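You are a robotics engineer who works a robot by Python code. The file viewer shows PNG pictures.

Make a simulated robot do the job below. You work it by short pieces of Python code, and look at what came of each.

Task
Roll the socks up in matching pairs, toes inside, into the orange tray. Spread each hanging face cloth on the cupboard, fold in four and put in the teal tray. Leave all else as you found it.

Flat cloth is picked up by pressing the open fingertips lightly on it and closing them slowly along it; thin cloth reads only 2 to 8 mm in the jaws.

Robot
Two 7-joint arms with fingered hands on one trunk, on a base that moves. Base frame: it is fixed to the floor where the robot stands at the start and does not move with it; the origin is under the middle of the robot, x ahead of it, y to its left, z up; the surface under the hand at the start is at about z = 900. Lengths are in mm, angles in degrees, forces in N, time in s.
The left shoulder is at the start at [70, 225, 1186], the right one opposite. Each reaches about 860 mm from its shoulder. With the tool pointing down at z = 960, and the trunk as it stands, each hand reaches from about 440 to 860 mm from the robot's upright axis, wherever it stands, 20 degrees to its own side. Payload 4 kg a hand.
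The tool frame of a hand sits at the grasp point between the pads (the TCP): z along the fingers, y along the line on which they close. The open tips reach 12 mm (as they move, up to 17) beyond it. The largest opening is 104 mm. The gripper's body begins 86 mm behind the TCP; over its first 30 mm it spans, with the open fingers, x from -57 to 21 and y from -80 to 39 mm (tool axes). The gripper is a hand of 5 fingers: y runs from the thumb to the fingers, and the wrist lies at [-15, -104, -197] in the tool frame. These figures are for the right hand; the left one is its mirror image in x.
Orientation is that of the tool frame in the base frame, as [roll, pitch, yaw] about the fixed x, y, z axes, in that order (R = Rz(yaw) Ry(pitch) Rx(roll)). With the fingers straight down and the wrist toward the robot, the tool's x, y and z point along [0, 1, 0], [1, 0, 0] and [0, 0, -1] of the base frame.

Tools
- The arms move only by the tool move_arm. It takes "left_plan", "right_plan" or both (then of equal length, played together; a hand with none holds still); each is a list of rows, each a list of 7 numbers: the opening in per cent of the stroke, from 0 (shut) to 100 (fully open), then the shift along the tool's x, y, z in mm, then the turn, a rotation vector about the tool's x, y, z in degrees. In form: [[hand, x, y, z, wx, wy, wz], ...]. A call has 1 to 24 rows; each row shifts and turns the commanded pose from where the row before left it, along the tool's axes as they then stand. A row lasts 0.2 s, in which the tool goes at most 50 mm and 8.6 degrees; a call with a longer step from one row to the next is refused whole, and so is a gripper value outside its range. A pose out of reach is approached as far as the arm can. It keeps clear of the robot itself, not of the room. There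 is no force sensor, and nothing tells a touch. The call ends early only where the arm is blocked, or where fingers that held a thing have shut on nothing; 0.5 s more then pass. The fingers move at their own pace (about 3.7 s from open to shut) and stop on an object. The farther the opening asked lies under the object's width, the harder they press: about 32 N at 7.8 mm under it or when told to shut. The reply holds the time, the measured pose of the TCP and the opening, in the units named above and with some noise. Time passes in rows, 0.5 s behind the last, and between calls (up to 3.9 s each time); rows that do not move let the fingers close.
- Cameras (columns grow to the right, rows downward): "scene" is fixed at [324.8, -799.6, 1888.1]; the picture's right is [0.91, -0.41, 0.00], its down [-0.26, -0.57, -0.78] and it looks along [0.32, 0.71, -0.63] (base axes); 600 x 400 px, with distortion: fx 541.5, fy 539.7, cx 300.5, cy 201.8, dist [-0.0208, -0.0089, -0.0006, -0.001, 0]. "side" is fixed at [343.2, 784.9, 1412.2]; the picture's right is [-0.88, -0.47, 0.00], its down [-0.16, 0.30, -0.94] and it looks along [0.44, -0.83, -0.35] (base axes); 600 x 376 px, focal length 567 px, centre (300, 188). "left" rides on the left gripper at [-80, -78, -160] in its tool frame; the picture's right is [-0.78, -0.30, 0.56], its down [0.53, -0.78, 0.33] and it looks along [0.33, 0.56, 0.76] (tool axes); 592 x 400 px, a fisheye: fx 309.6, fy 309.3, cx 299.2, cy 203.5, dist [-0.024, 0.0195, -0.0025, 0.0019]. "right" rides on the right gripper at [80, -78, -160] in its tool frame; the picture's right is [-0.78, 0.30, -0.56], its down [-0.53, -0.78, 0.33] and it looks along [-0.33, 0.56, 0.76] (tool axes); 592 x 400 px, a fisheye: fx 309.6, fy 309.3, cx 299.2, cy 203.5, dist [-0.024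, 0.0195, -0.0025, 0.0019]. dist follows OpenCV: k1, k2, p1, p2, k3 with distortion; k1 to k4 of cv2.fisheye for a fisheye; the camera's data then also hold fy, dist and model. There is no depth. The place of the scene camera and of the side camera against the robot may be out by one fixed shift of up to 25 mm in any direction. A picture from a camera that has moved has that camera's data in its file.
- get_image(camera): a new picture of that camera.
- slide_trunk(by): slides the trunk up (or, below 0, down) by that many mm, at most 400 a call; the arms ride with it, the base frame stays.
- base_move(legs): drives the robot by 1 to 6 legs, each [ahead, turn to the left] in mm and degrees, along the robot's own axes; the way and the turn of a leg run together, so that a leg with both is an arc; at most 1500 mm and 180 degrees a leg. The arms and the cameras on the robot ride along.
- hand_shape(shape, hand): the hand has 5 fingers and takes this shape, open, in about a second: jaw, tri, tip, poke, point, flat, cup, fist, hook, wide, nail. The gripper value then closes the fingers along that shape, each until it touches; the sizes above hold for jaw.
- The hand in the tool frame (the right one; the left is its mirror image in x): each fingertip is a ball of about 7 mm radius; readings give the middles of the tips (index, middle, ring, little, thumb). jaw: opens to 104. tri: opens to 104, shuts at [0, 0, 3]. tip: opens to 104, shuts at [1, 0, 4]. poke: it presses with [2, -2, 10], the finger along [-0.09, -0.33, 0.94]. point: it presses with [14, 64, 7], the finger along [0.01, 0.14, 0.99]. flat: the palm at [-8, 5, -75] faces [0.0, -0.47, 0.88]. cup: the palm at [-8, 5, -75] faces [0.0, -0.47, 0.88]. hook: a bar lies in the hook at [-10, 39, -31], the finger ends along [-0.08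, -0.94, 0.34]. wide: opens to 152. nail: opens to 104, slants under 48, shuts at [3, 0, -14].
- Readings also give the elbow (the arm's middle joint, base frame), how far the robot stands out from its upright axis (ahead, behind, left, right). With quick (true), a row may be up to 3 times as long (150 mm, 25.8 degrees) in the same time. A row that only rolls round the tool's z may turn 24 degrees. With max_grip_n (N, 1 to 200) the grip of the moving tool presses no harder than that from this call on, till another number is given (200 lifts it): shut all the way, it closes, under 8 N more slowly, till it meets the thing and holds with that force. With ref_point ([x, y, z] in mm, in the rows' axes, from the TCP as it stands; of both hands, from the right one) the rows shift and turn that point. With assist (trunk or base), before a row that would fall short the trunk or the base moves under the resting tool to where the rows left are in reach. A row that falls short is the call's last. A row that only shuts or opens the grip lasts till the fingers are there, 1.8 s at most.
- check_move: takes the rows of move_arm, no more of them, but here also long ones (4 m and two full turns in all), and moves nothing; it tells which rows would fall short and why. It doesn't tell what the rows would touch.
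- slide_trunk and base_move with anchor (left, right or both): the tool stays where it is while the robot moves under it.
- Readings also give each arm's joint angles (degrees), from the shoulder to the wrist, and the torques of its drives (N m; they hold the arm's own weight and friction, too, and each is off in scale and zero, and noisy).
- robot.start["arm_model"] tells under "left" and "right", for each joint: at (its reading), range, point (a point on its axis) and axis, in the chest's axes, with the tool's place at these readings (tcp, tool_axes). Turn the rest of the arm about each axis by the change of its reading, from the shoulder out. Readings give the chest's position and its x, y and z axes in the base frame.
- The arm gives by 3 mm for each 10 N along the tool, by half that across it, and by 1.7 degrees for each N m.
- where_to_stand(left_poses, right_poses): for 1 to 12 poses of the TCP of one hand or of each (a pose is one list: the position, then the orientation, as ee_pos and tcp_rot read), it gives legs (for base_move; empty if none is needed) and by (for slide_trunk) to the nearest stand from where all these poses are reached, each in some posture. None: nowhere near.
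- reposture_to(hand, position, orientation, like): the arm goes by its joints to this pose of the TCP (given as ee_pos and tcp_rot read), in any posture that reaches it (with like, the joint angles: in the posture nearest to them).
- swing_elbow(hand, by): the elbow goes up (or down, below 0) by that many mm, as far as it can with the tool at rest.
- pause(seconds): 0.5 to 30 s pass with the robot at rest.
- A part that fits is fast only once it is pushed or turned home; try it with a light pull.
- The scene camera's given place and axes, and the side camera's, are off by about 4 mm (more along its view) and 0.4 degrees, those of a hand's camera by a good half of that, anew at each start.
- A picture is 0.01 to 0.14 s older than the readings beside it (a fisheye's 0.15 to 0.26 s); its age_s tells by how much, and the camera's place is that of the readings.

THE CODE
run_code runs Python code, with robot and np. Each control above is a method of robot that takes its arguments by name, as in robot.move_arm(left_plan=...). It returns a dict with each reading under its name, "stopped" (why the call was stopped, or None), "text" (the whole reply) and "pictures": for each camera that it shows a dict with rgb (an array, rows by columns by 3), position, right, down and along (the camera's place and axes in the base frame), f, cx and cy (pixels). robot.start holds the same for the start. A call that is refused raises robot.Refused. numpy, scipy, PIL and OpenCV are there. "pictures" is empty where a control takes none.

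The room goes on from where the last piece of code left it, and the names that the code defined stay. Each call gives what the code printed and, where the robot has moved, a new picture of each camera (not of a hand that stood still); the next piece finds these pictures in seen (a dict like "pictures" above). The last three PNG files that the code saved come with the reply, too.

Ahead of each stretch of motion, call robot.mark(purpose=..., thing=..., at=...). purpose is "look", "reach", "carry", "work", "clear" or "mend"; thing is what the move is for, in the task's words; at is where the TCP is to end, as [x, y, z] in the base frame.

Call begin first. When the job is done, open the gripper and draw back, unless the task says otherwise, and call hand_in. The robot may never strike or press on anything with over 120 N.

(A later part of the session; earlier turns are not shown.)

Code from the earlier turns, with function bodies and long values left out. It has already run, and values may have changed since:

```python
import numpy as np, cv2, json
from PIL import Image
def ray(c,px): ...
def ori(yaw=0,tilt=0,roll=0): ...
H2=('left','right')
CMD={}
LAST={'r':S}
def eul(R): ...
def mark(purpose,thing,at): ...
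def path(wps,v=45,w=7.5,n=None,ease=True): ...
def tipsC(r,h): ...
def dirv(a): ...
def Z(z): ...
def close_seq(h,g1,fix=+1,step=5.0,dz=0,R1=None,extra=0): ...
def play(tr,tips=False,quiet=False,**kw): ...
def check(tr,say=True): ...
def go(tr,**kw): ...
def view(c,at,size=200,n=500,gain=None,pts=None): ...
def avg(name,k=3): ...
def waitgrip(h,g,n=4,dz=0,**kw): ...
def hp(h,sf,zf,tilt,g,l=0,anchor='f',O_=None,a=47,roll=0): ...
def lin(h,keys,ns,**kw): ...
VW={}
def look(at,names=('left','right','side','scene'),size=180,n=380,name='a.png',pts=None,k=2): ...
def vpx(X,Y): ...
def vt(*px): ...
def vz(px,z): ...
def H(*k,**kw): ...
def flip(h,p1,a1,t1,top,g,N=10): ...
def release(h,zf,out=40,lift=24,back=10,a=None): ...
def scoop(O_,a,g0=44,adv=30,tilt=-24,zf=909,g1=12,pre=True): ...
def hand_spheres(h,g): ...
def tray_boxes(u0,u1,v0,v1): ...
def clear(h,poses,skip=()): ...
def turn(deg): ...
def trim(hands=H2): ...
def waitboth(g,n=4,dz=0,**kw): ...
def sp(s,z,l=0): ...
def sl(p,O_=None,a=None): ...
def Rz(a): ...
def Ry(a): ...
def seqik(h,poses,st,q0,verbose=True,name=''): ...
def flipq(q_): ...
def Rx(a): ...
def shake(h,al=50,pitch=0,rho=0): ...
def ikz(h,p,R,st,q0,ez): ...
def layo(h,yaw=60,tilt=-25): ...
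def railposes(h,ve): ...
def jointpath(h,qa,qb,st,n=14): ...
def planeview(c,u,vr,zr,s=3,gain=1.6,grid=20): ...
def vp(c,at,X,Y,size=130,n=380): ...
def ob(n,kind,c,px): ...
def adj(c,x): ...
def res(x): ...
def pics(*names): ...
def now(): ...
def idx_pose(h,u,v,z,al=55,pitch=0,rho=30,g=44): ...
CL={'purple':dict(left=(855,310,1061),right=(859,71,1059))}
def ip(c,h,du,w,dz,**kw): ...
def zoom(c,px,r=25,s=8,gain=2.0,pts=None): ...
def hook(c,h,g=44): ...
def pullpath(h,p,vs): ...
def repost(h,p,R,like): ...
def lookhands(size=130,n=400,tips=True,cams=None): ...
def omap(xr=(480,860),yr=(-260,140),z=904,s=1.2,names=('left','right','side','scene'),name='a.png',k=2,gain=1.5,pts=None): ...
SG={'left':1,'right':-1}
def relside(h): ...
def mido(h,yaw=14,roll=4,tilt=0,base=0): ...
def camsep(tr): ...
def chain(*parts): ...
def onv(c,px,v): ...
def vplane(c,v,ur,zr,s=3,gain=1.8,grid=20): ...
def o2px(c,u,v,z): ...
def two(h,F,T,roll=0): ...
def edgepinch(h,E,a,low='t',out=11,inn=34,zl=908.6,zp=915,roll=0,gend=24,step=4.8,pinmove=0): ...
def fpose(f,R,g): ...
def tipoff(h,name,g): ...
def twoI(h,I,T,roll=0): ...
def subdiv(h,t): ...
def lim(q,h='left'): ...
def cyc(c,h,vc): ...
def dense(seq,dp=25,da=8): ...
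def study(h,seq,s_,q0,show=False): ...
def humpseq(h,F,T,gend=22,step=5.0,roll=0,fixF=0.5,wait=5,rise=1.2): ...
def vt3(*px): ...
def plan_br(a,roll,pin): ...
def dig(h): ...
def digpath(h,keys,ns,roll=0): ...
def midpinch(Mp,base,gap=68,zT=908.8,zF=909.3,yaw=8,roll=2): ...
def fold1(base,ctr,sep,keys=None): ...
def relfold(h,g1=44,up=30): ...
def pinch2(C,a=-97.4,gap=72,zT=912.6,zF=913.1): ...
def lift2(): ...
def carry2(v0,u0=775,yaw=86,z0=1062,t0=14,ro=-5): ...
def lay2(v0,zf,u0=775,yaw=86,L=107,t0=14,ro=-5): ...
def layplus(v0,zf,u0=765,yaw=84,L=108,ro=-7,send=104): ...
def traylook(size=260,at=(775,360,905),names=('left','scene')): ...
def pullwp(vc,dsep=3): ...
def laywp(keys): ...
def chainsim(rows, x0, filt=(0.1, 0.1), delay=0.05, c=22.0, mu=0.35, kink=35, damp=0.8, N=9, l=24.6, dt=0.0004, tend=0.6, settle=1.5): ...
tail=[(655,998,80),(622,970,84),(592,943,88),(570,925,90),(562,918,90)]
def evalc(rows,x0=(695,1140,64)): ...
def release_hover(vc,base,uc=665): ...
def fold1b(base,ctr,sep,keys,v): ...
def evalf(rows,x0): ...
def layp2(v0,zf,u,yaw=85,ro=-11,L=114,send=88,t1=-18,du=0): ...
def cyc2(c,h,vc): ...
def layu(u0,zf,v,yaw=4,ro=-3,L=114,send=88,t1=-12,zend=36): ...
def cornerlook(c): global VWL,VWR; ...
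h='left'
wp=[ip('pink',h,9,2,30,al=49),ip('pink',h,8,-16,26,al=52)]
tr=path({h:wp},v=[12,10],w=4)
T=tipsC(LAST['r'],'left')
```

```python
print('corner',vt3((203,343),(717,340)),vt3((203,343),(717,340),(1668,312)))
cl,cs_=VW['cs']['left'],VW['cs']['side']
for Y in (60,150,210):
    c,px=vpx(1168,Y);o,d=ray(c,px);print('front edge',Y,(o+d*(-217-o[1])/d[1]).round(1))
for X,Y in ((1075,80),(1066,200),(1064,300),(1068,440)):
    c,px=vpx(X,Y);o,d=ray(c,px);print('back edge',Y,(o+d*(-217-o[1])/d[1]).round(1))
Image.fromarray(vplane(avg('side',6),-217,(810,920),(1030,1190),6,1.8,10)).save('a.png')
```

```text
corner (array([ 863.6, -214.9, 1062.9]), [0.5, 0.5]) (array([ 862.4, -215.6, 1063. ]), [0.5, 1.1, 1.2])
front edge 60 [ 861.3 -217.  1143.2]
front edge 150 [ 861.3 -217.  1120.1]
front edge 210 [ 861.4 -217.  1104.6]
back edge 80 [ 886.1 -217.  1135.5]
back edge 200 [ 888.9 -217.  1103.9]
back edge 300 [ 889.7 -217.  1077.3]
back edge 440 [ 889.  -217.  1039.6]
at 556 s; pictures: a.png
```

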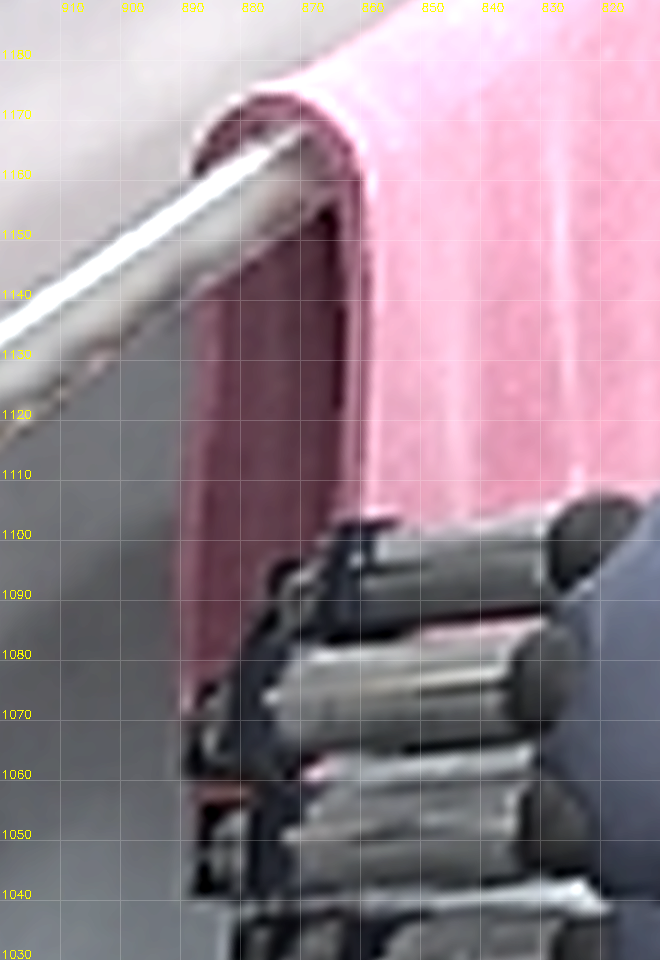

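```python
CL['pink']['left']=(862,-216,1063)
wp=[ip('pink',h,15,-14,29,al=55),ip('pink',h,15,6,30,al=55),ip('pink',h,12,24,31,al=50)]
tr=path({h:wp},v=[10,8,8],w=4);print(clear(h,tr[h]))
mark('mend','pink face cloth',wp[-1][0])
r=go(tr)
T=tipsC(LAST['r'],'left');print(T.round(1))
cs,row=look((862,-235,1095),size=120,n=480,k=3,pts=T)
```

```text
{'rail': (29.4, 7, 2)}
t 558.4 stopped None
left [ 852.5 -254.6 1078.8] d [-0.  -0.4 -0.1] ypr [ 45.7  22.5 -69.5] dR 0.2 grip 40.7 q [68, 42, -80, 111, -16, -85, 149] elb [603.0, 103.0, 1092.0]
[[ 873.9 -240.  1093.8]
 [ 873.5 -232.6 1079.5]
 [ 871.5 -221.4 1065.9]
 [ 863.8 -206.5 1058.6]
 [ 836.2 -275.4 1066.2]]
at 559 s; pictures: scene, left, side, a.png
```

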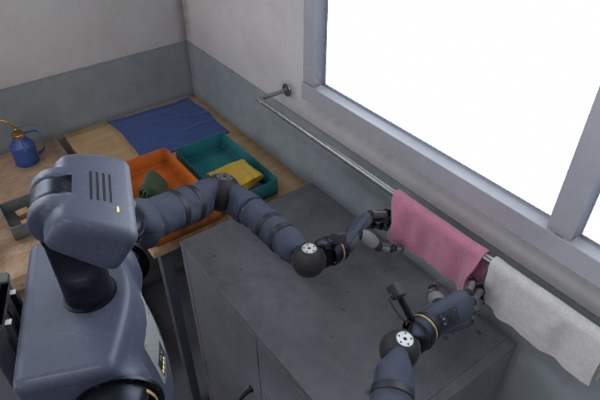

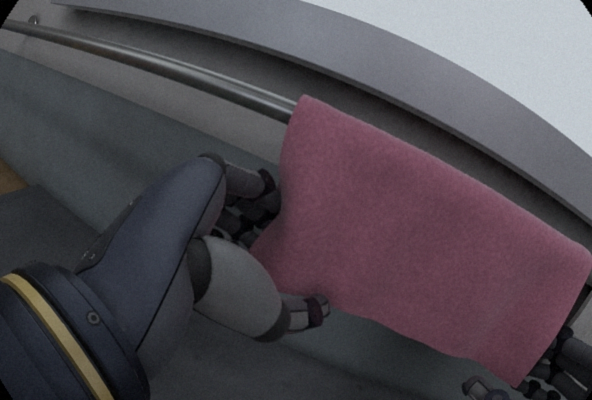

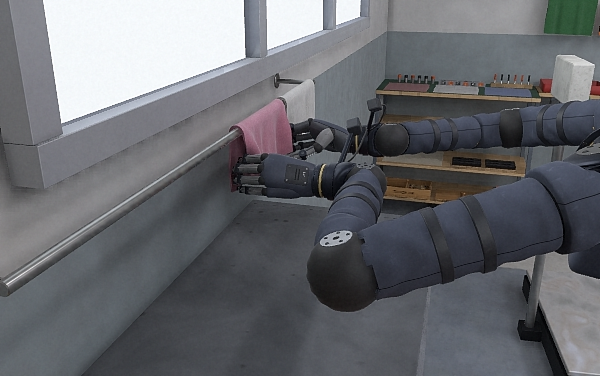

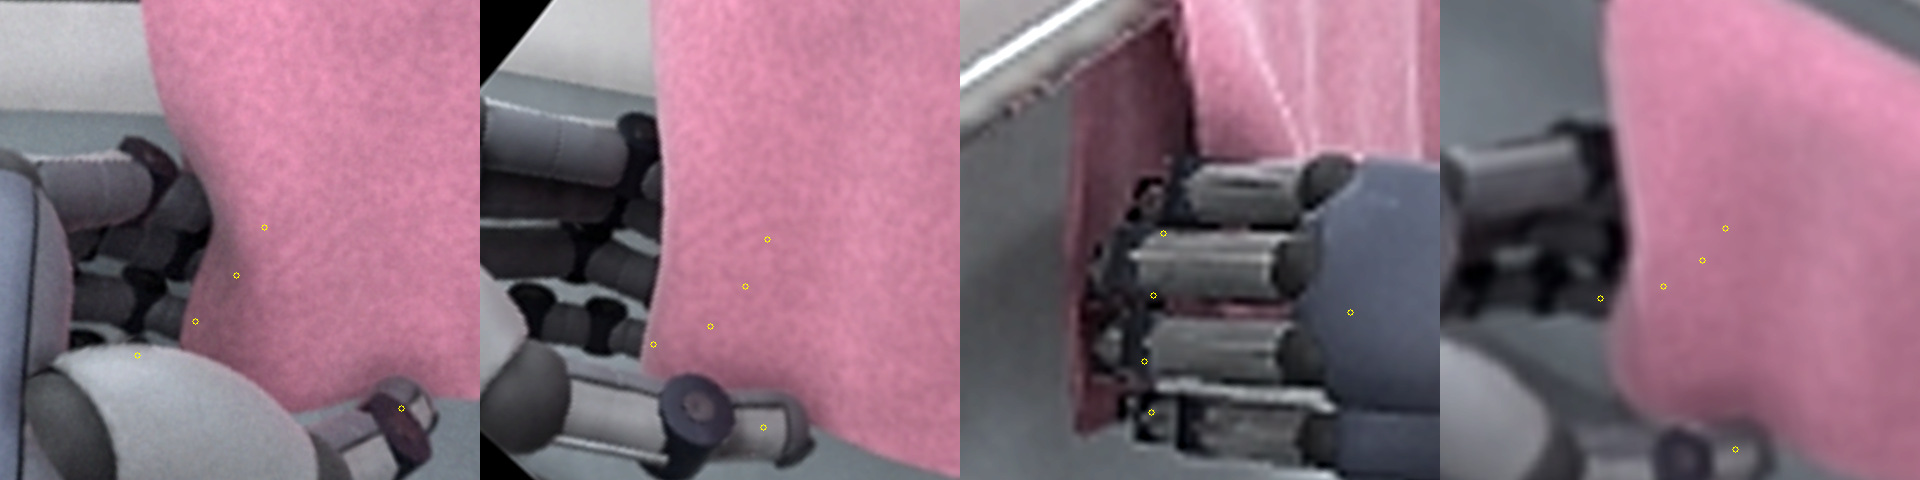

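```python
a=ip('pink','left',4,25,31,al=45)
cR=close_seq('right',2,+1,step=5.3);n=len(cR)
cL=close_seq('left',2,+1,step=5.3,R1=a[1])
f0=CMD['left'][0]+CMD['left'][1]@tipoff('left','i',44);f1=a[0]+a[1]@tipoff('left','i',44)
cL=[(f0+(f1-f0)*min(1,(i+1)/4)-R@tipoff('left','i',g),R,g) for i,(p,R,g) in enumerate(cL)]
tr={'left':cL+[cL[-1]]*4,'right':cR+[cR[-1]]*4}
mark('reach','pink face cloth',(tr['left'][-1][0]+tr['right'][-1][0])/2)
r=go(tr,max_grip_n=8)
cs=lookhands(size=130)
```

```text
t 561.4 stopped None
left [ 857.9 -240.2 1087.3] d [0.2 0.4 0. ] ypr [ 40.7  20.8 -67.5] dR 0.3 grip 10.4 q [68, 47, -78, 114, -10, -77, 147] elb [594.0, 131.0, 1103.0]
right [ 855.4 -430.6 1083.1] d [-0.4 -0.2 -0.2] ypr [-40.9  20.8  67.9] dR 0.2 grip 0.0 q [73, 28, -79, 85, -5, -29, 141] elb [379.0, -660.0, 1101.0]
at 562 s; pictures: scene, right, left, side, a.png
```

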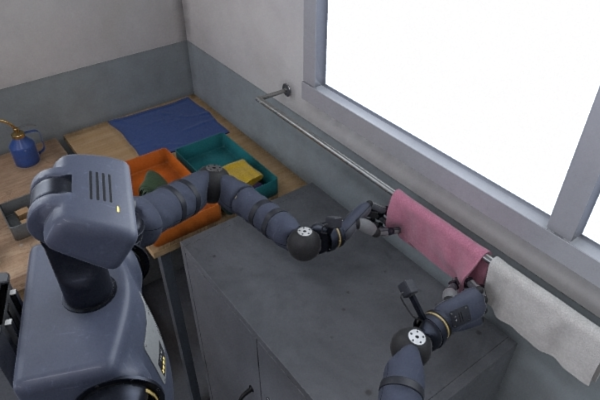

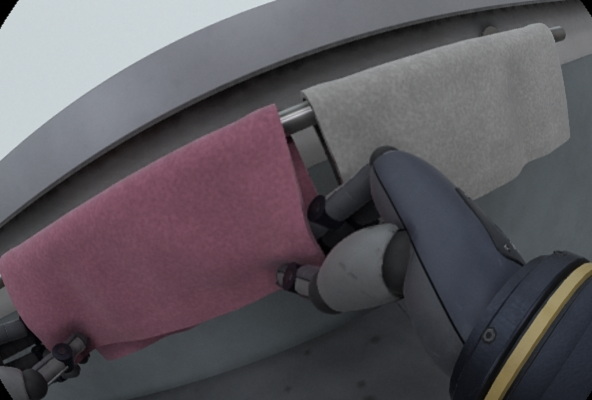

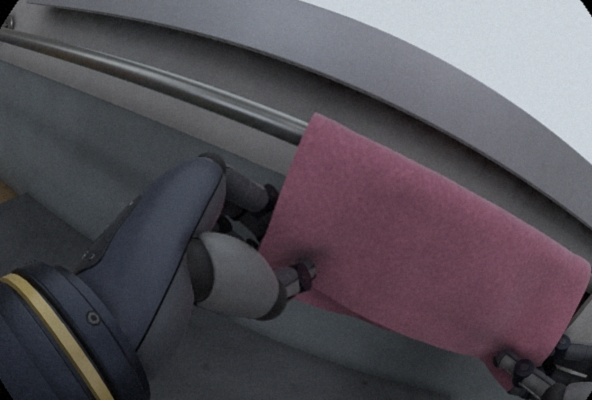

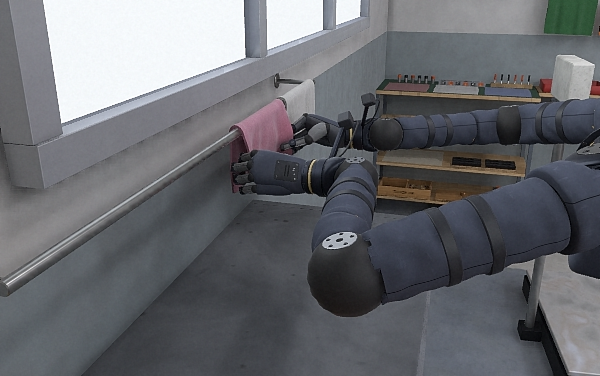

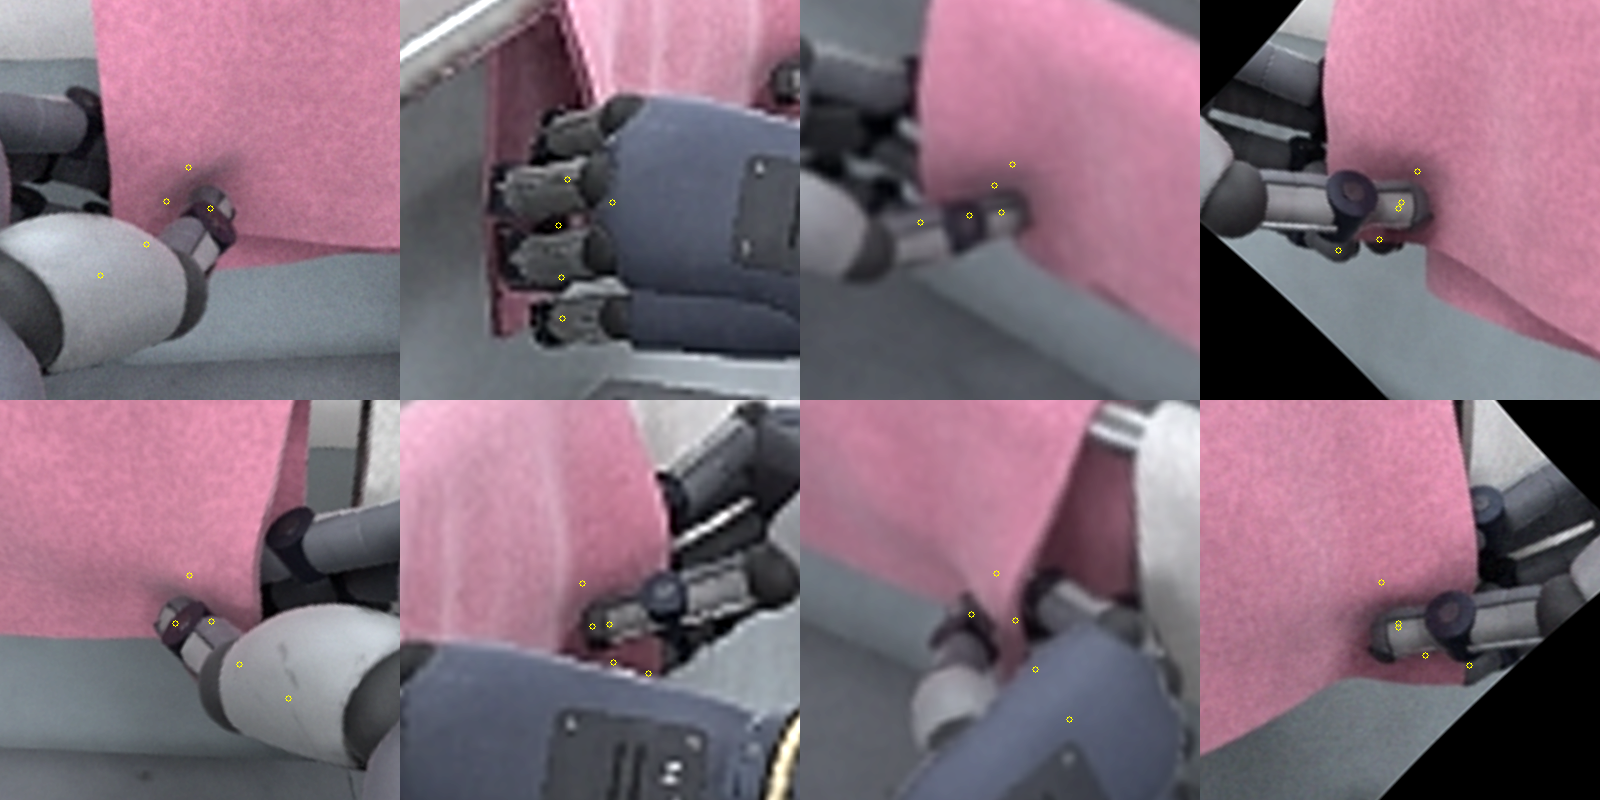

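```python
def pullwp(vc,dsep=3):
    v0={h:CMD[h][0][1] for h in H2};sep=v0['left']-v0['right']+dsep
    wp={}
    for h in H2:
        v=v0[h];vs=vc+SG[h]*sep/2
        wp[h]=[((815,v,1095),shake(h,48,22,30),2),((770,v,1125),shake(h,50,42,30),2),((700,v,1165),shake(h,52,50,30),2),((634,v,1186),shake(h,52,50,30),2),((660,(v+vs)/2,1172),shake(h,53,57,30),2),((695,vs,1140),shake(h,55,64,30),2)]
    return wp
wp=pullwp(-305)
tr=path(wp,v=[12,18,24,24,20,18],w=6)
print({h:clear(h,tr[h]) for h in H2},camsep(tr),len(tr['left']))
mark('carry','pink face cloth',(695,-305,1140))
r=go(tr)
```

```text
{'left': {'rail': (22.8, 0, 4)}, 'right': {'rail': (26.3, 0, 4)}} (161, 18) 19
t 565.9 stopped None
left [ 695.3 -208.4 1140.3] d [0.3 0.2 0.3] ypr [ 49.  -19.7 -23.7] dR 0.2 grip 5.9 q [113, 46, -88, 117, 85, -101, 148] elb [593.0, 129.0, 1282.0]
right [ 694.7 -401.9 1140. ] d [-0.3 -0.6 -0. ] ypr [-48.6 -19.8  23.9] dR 0.3 grip 0.0 q [114, 26, -95, 93, 90, -77, 109] elb [375.0, -648.0, 1308.0]
at 566 s; pictures: scene, right, left, side
```

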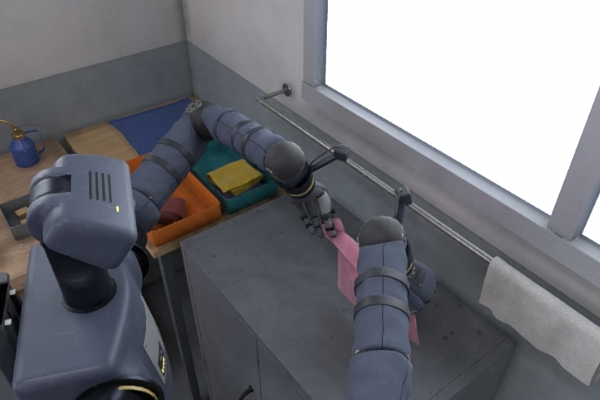

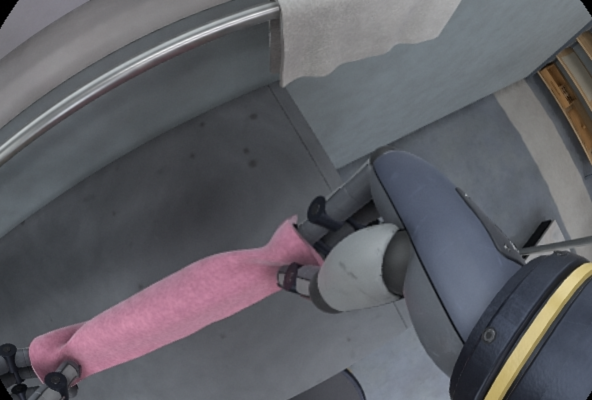

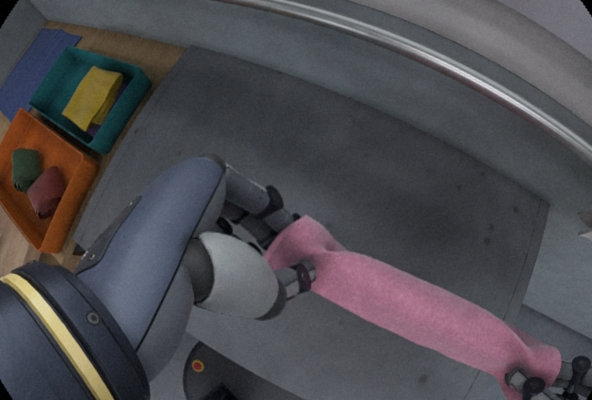

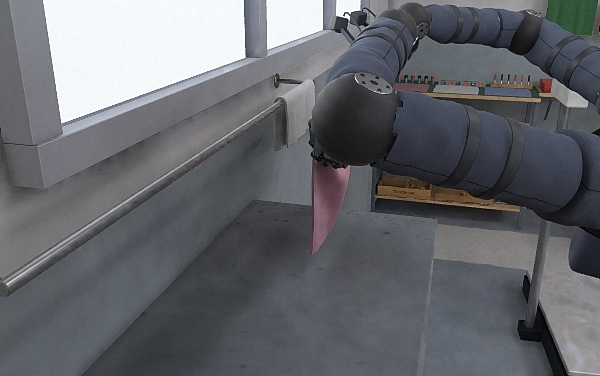

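```python
cs,row=look((705,-305,1030),size=330,n=480,k=1)
```

```text
at 569 s; pictures: a.png
```

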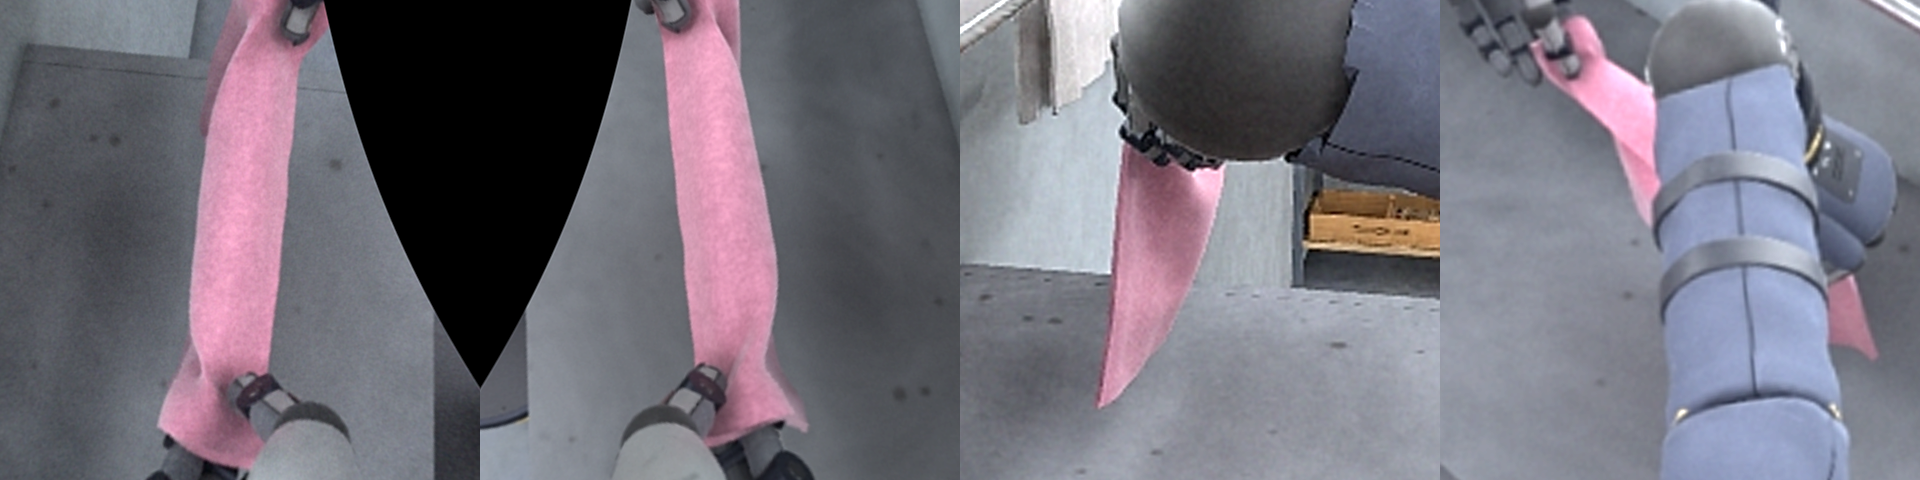

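```python
c,px=vpx(1099,408);o,d=ray(c,px);print('left corner',[(o+d*(v-o[1])/d[1]).round(1) for v in (-180,-190)])
c,px=vpx(1122,150);o,d=ray(c,px);print('left upper',[(o+d*(v-o[1])/d[1]).round(1) for v in (-185,)])
print(vt3((205,135),(1877,358)),vt3((808,432),(1877,358)))
Image.fromarray(vplane(avg('side',3),-185,(640,800),(900,1160),3.5,1.8,20)).save('a.png')
```

```text
left corner [array([ 744.5, -180. ,  959.3]), array([ 747.3, -190. ,  954. ])]
left upper [array([ 727.6, -185. , 1131. ])]
(array([ 761. , -429.3,  950.5]), [11.7, 11.7]) (array([ 753.9, -443.1,  976.6]), [2.3, 2.3])
at 570 s; pictures: a.png
```

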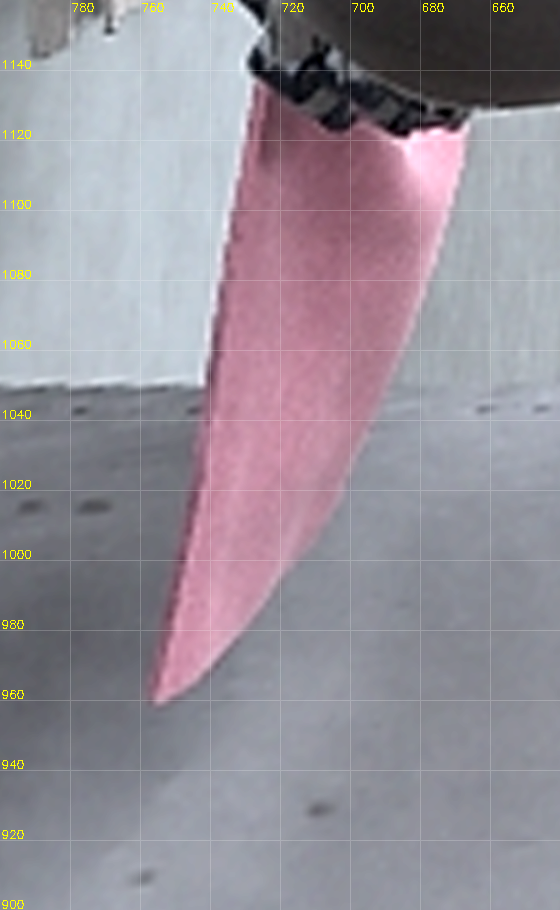

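```python
def evalc(rows,x0=(695,1140,64),cases=[(23,0,22,.35),(22,10,22,.35),(23,-10,30,.25),(22,20,30,.25)]):
    res=[]
    for filt,delay in [((0.1,0.1),0.05),((0.04,0.04),0.17),((0.19,0.02),0.04)]:
        for l,kink,c,mu in cases:
            lg=chainsim(rows,x0,filt=filt,delay=delay,N=8,l=l,kink=kink,c=c,mu=mu,settle=1.0);x=lg[-1]
            k=np.argmax(lg[:,-1,1]<903.5);d=lg[k,-1]-lg[k,-2]
            res.append('%s%d/%d'%('ok' if (np.diff(x[2:,0])>5).all() else 'XX',np.degrees(np.arctan2(d[0],-d[1])),lg[k,-1,0]))
    return res
cands={'I':[(742,1125,62),(790,1106,60),(735,1062,67),(686,1023,75)]+tail,
'G':[(740,1122,62),(786,1106,60),(749,1073,66),(714,1038,72),(680,1015,77)]+tail,
'M':[(738,1120,62),(782,1098,60),(746,1064,66),(710,1034,72),(678,1012,77)]+tail}
for n,rows in cands.items(): print(n,evalc(rows))
```

```text
I ['ok61/811', 'ok42/800', 'ok59/812', 'ok21/798', 'ok59/820', 'ok89/782', 'ok60/822', 'ok39/811', 'ok42/807', 'ok57/787', 'ok40/807', 'ok34/788']
G ['ok45/811', 'ok54/791', 'ok41/811', 'ok22/791', 'ok84/802', 'ok71/794', 'ok45/824', 'ok54/799', 'ok57/799', 'ok31/786', 'ok53/800', 'ok-1/779']
M ['ok37/816', 'ok44/803', 'ok33/817', 'ok16/800', 'ok67/822', 'ok50/813', 'ok67/824', 'ok42/816', 'ok49/807', 'ok17/794', 'ok46/809', 'ok3/791']
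at 570 s; pictures: none, as the robot has not moved
```

```python
rows=[(738,1120,62),(781.5,1098,60),(746,1064,66),(710,1034,72),(678,1012,77),(655,996,80),(645,988,82)]
tr={h:[(np.array([u,CMD[h][0][1],z],float),shake(h,55,pt,30),2) for u,z,pt in rows] for h in H2}
print({h:clear(h,tr[h]) for h in H2},camsep(tr))
mark('work','pink face cloth',(575,-305,918))
r=go(tr)
cs=omap((560,880),(-470,-140),z=904,s=1.2)
```

```text
{'left': {}, 'right': {}} (161, 0)
t 571.6 stopped None
left [ 645.2 -208.4  987.9] d [ 0.2  0.2 -0.1] ypr [ 55.5 -30.8  -7.8] dR 0.3 grip 4.4 q [96, 49, -94, 121, 86, -91, 151] elb [604.0, 133.0, 1212.0]
right [ 644.6 -401.4  988. ] d [-0.4 -0.  -0. ] ypr [-55.7 -30.8   8.2] dR 0.2 grip 0.0 q [102, 25, -103, 96, 92, -77, 110] elb [396.0, -651.0, 1248.0]
at 572 s; pictures: scene, right, left, side, a.png
```

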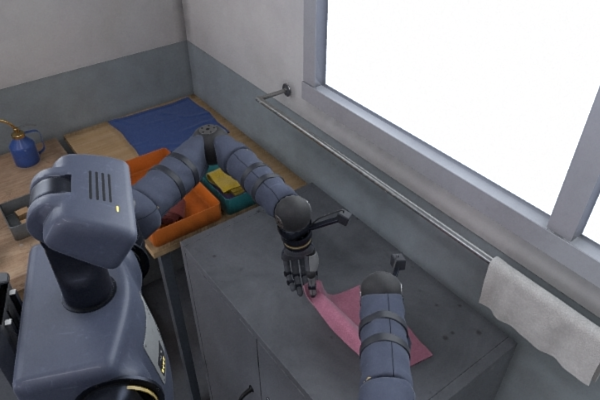

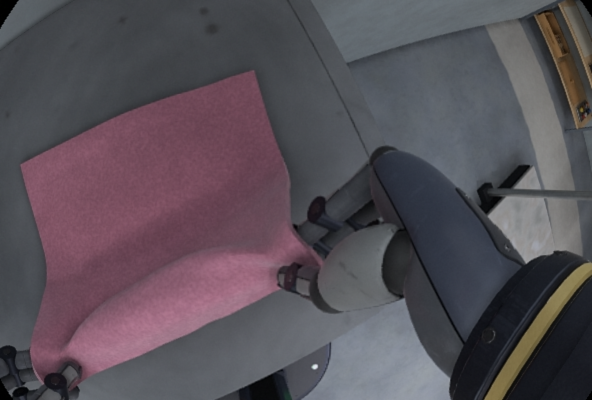

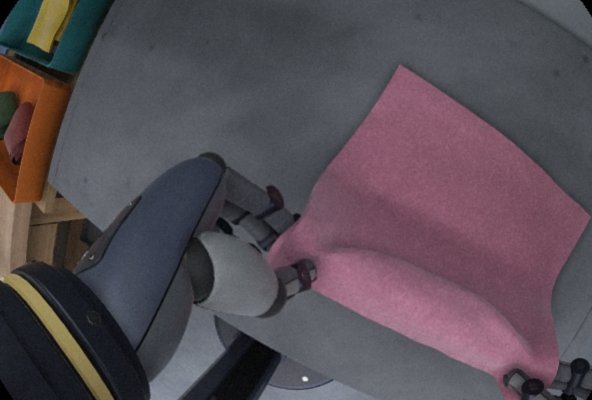

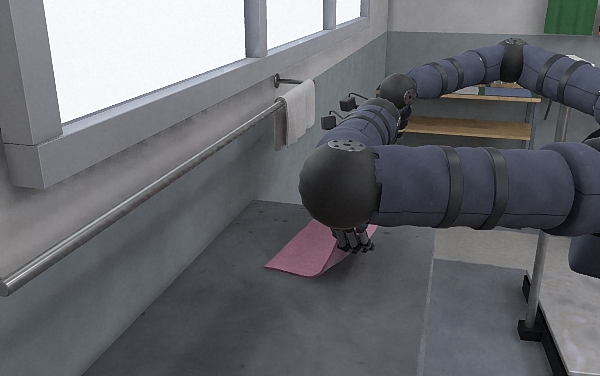

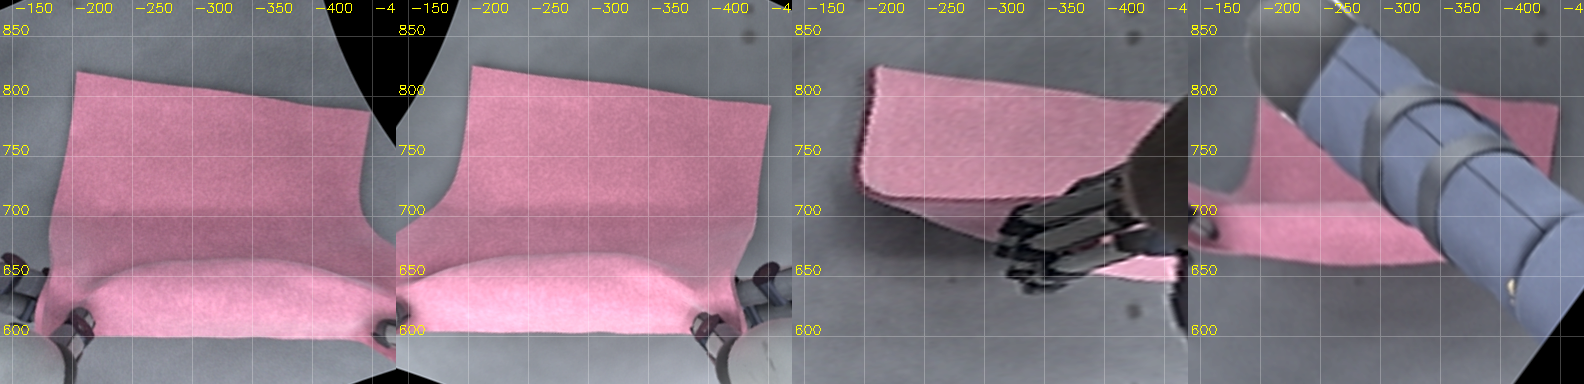

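```python
E={'left':np.array([585,-203.5,918.]),'right':np.array([562,-395.5,918.])}
wp={}
for h in H2:
    p=CMD[h][0];wp[h]=[]
    for x,z,pt in ((.45,958,86),(.8,932,89),(1,918,90)):
        q=p+(E[h]-p)*x;q[2]=z;wp[h].append((q,Rz(-6*x)@shake(h,55,pt,30),2))
tr=path(wp,v=[22,20,12],w=6);print({h:clear(h,tr[h]) for h in H2},camsep(tr))
mark('work','pink face cloth',(574,-300,918))
r=go(tr)
cs=omap((490,860),(-470,-140),z=904,s=1.2)
```

```text
{'left': {'cup': (1.6, 6, 0)}, 'right': {'cup': (1.6, 6, 0)}} (161, 1)
t 573.4 stopped None
left [ 585.  -203.1  918. ] d [-0.   0.4  0. ] ypr [ 54.  -35.2  -0.2] dR 0.3 grip 4.4 q [89, 49, -98, 126, 83, -84, 151] elb [604.0, 136.0, 1179.0]
right [ 562.2 -395.1  918.1] d [0.2 0.4 0.1] ypr [-66.2 -35.   -0.1] dR 0.1 grip 0.0 q [97, 30, -107, 108, 90, -77, 125] elb [384.0, -670.0, 1217.0]
at 573 s; pictures: scene, right, left, side, a.png
```

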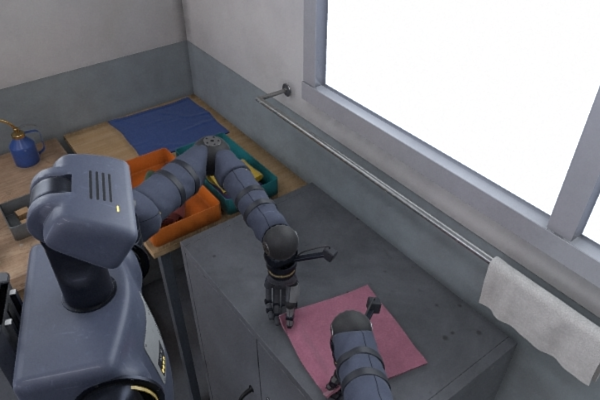

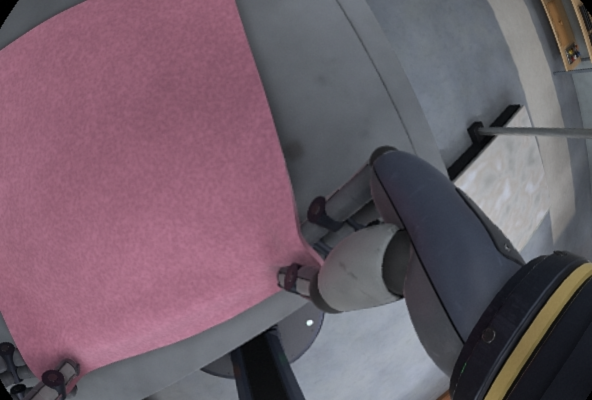

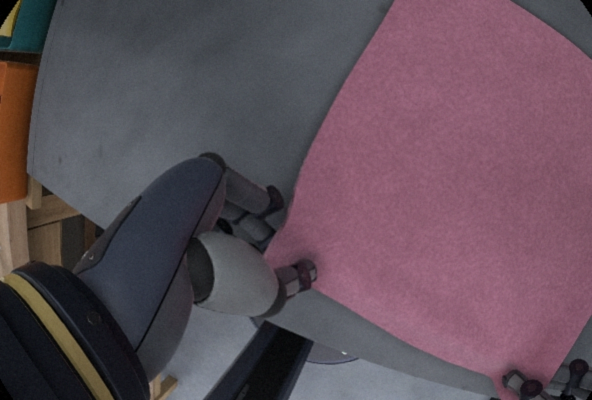

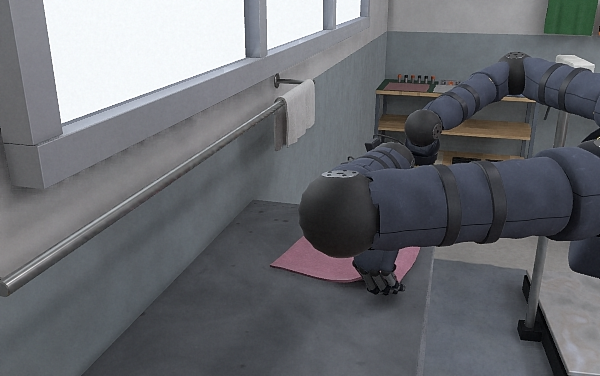

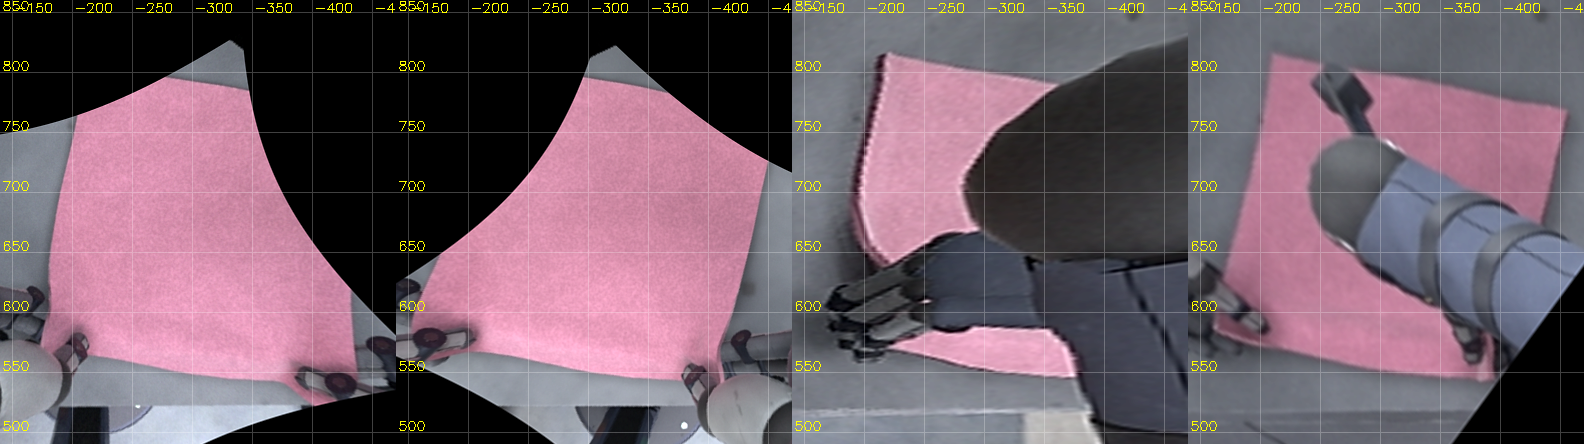

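```python
def relside2(h,base):
    p,R,g=CMD[h];f=p+R@np.array([0,7,3.5]);out=[];d=dirv(base);n=dirv(base+90)*SG[h]
    for dvv,du,dz,gg in [(1,0,0,9),(4,1,0,15),(12,3,0,20),(24,6,0,26),(36,9,1,31),(46,14,8,36)]:
        ff=f+du*d+dvv*n+Z(dz);out.append((ff-R@np.array([0,gg/2+7,3.5]),R,gg))
    return out
def release_hover(c,base,yawb=None):
    yawb=base if yawb is None else yawb
    t1={h:relside2(h,base) for h in H2};save=dict(CMD)
    for h in H2: CMD[h]=t1[h][-1]
    d=dirv(base);n=dirv(base+90)
    wp={h:[((save[h][0]+32*d+SG[h]*42*n)*[1,1,0]+Z(970),ori(SG[h]*28+yawb,-20),46),(np.array([c[0],c[1],980.])+SG[h]*103*n,mido(h,8,2,0,yawb),54)] for h in H2}
    t2=path(wp,v=[22,24],w=8)
    CMD.update(save)
    return {h:t1[h]+t2[h] for h in H2}
tr=release_hover((668,-309),-10.5)
print({h:clear(h,tr[h]) for h in H2},camsep(tr),len(tr['left']))
mark('clear','pink face cloth',(668,-309,980))
r=go(tr)
cs=omap((500,850),(-475,-145),z=904,s=1.9)
```

```text
{'left': {'cup': (2.2, 0, 5)}, 'right': {'cup': (2.2, 0, 5)}} (79, 16) 18
t 577.5 stopped None
left [ 687.4 -206.9  979.4] d [ 0.6  0.8 -0.6] ypr [-18.9  -0.2  -1.9] dR 0.5 grip 52.5 q [98, 53, -101, 127, 55, -74, 82] elb [592.0, 155.0, 1212.0]
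right [ 649.8 -410.7  980.3] d [ 0.6 -0.4  0.3] ypr [-2.5  0.1  1.8] dR 0.2 grip 52.2 q [105, 31, -109, 112, 61, -60, 77] elb [371.0, -674.0, 1254.0]
at 577 s; pictures: scene, right, left, side, a.png
```

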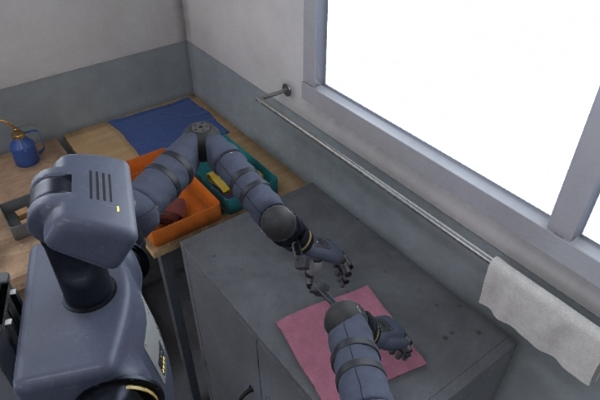

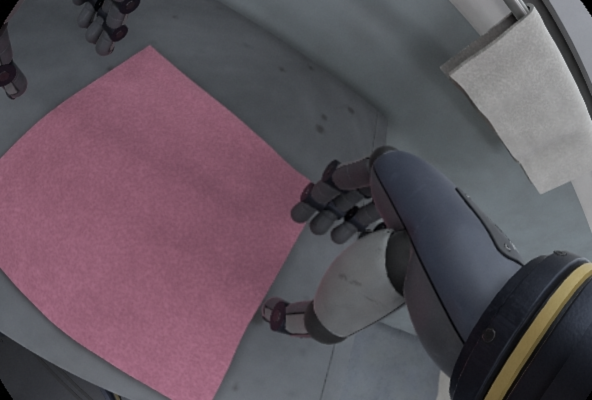

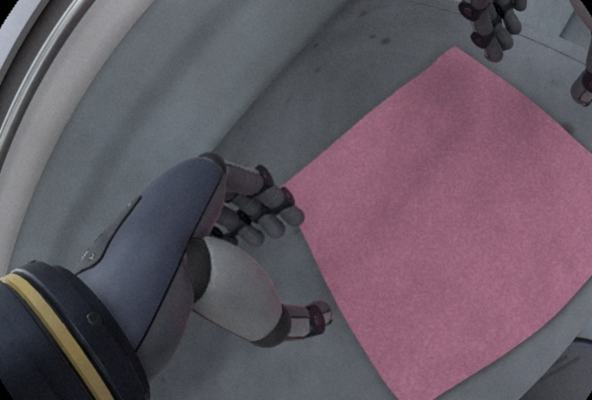

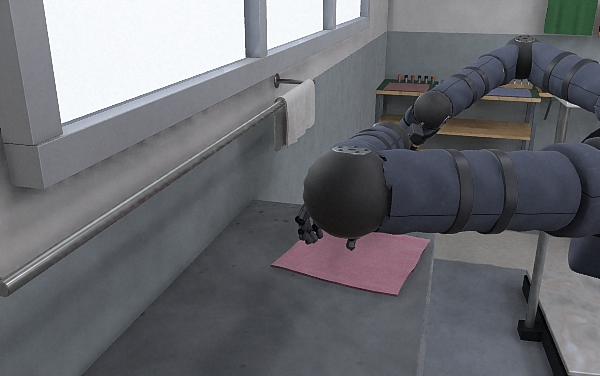

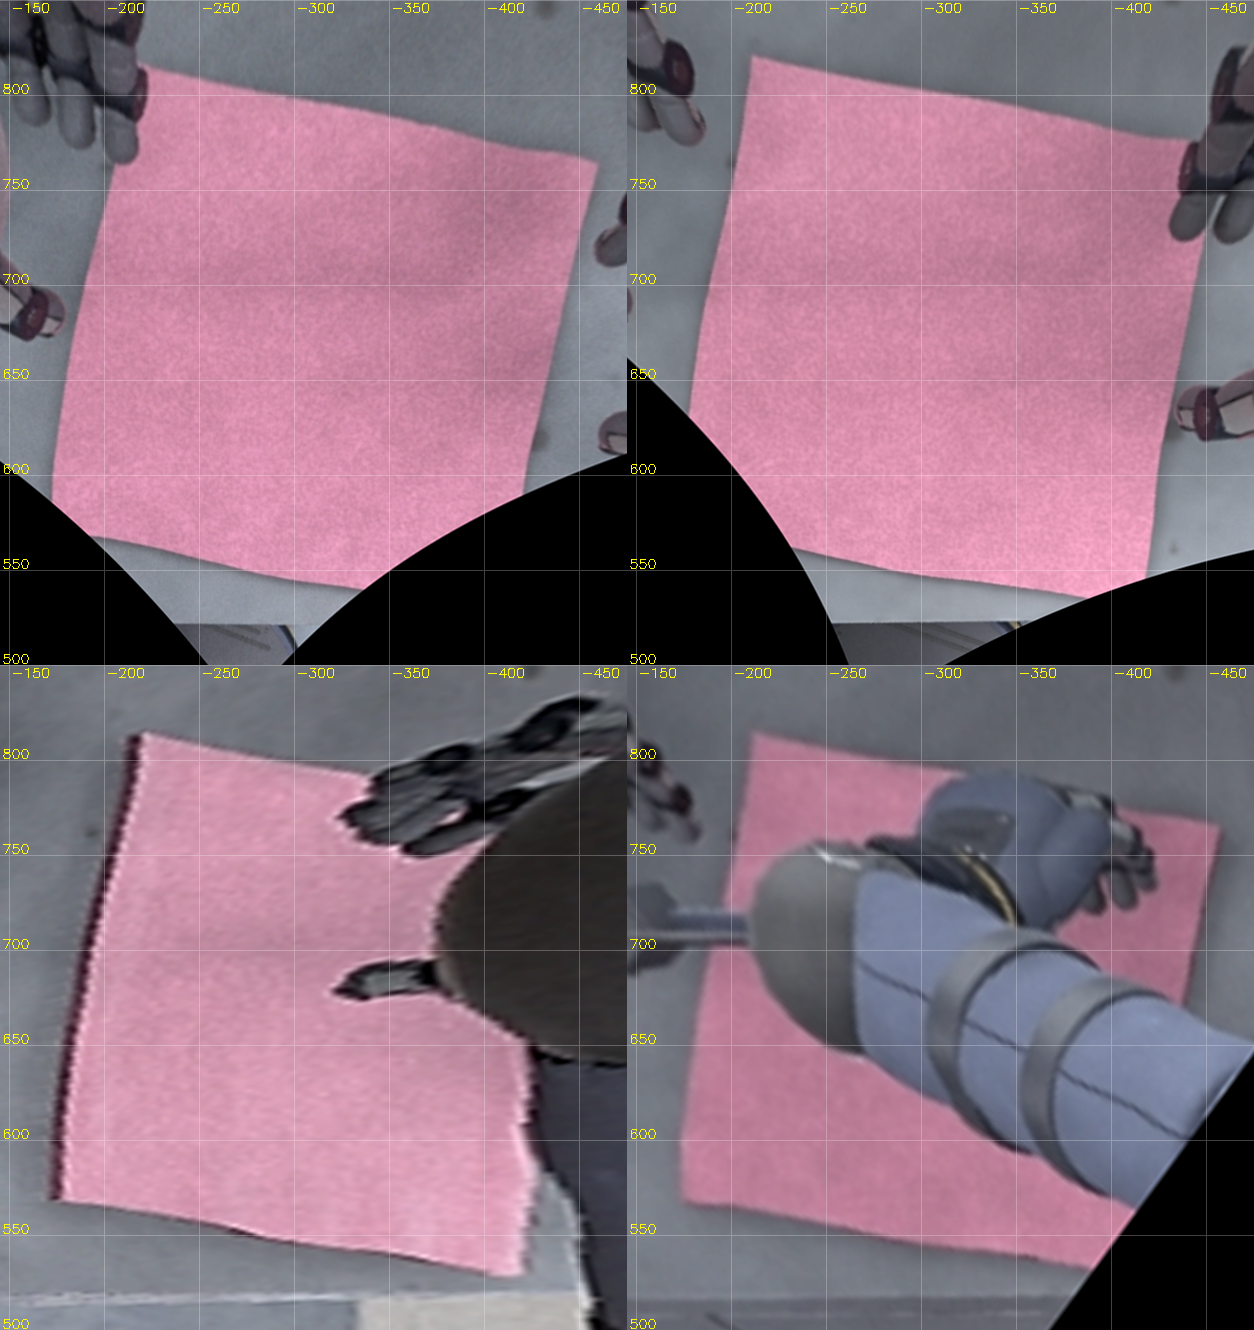

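```python
def midpinch(Mp,base,gap=68,zT=908.8,zF=909.3,yaw=5.5,roll=2.5,drift=2.5):
    A={};CLS={};n=dirv(base+90)
    for h in H2:
        d=dirv(base-SG[h]*yaw);m=np.array([Mp[h][0],Mp[h][1],0.])
        A[h],c_=humpseq(h,m+d*gap/2+Z(zF),m-d*gap/2+Z(zT),roll=-SG[h]*roll,wait=6,rise=1.5)
        CLS[h]=[(p+SG[h]*n*drift*min(1,(i+1)/9),R,g) for i,(p,R,g) in enumerate(c_)]
    t1=path({h:[(A[h][0]+Z(12),A[h][1],A[h][2]),A[h]] for h in H2},v=[24,6])
    return {h:t1[h]+CLS[h] for h in H2}
def midpts(mL,mR,base,ins=21,off=(7,6)):
    d=dirv(base)[:2];n=dirv(base+90)[:2]
    return {'left':np.array(mL)-ins*n+off[0]*d,'right':np.array(mR)+ins*n+off[1]*d}
trim();base=-10.7
Mp=midpts((695,-189.3),(648,-434),base);print(Mp,np.linalg.norm(Mp['left']-Mp['right']))
tr=midpinch(Mp,base)
print({h:clear(h,tr[h]) for h in H2},camsep(tr),len(tr['left']))
assert camsep(tr)[0]>=66
mark('reach','pink face cloth',(678,-313,912))
r=go(tr,max_grip_n=8)
cs=omap((500,850),(-475,-145),z=904,s=1.9)
```

```text
{'left': array([ 697.97929065, -211.23453504]), 'right': array([ 657.7946757 , -414.47913096])} 207.17907484436853
{'left': {'cup': (-0.4, 15, 20)}, 'right': {'cup': (-0.4, 15, 20)}} (78, 5) 22
t 582.6 stopped None
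left [ 698.3 -208.7  914.2] d [-0.2 -0.1  0.6] ypr [-16.5   4.8  -2.6] dR 0.5 grip 10.7 q [88, 52, -106, 126, 36, -70, 92] elb [596.0, 149.0, 1176.0]
right [ 657.7 -417.   913.4] d [ 0.4  0.1 -0.2] ypr [-5.3  5.2  2.5] dR 0.1 grip 14.8 q [94, 31, -112, 113, 41, -59, 88] elb [377.0, -677.0, 1203.0]
at 583 s; pictures: scene, right, left, side, a.png
```

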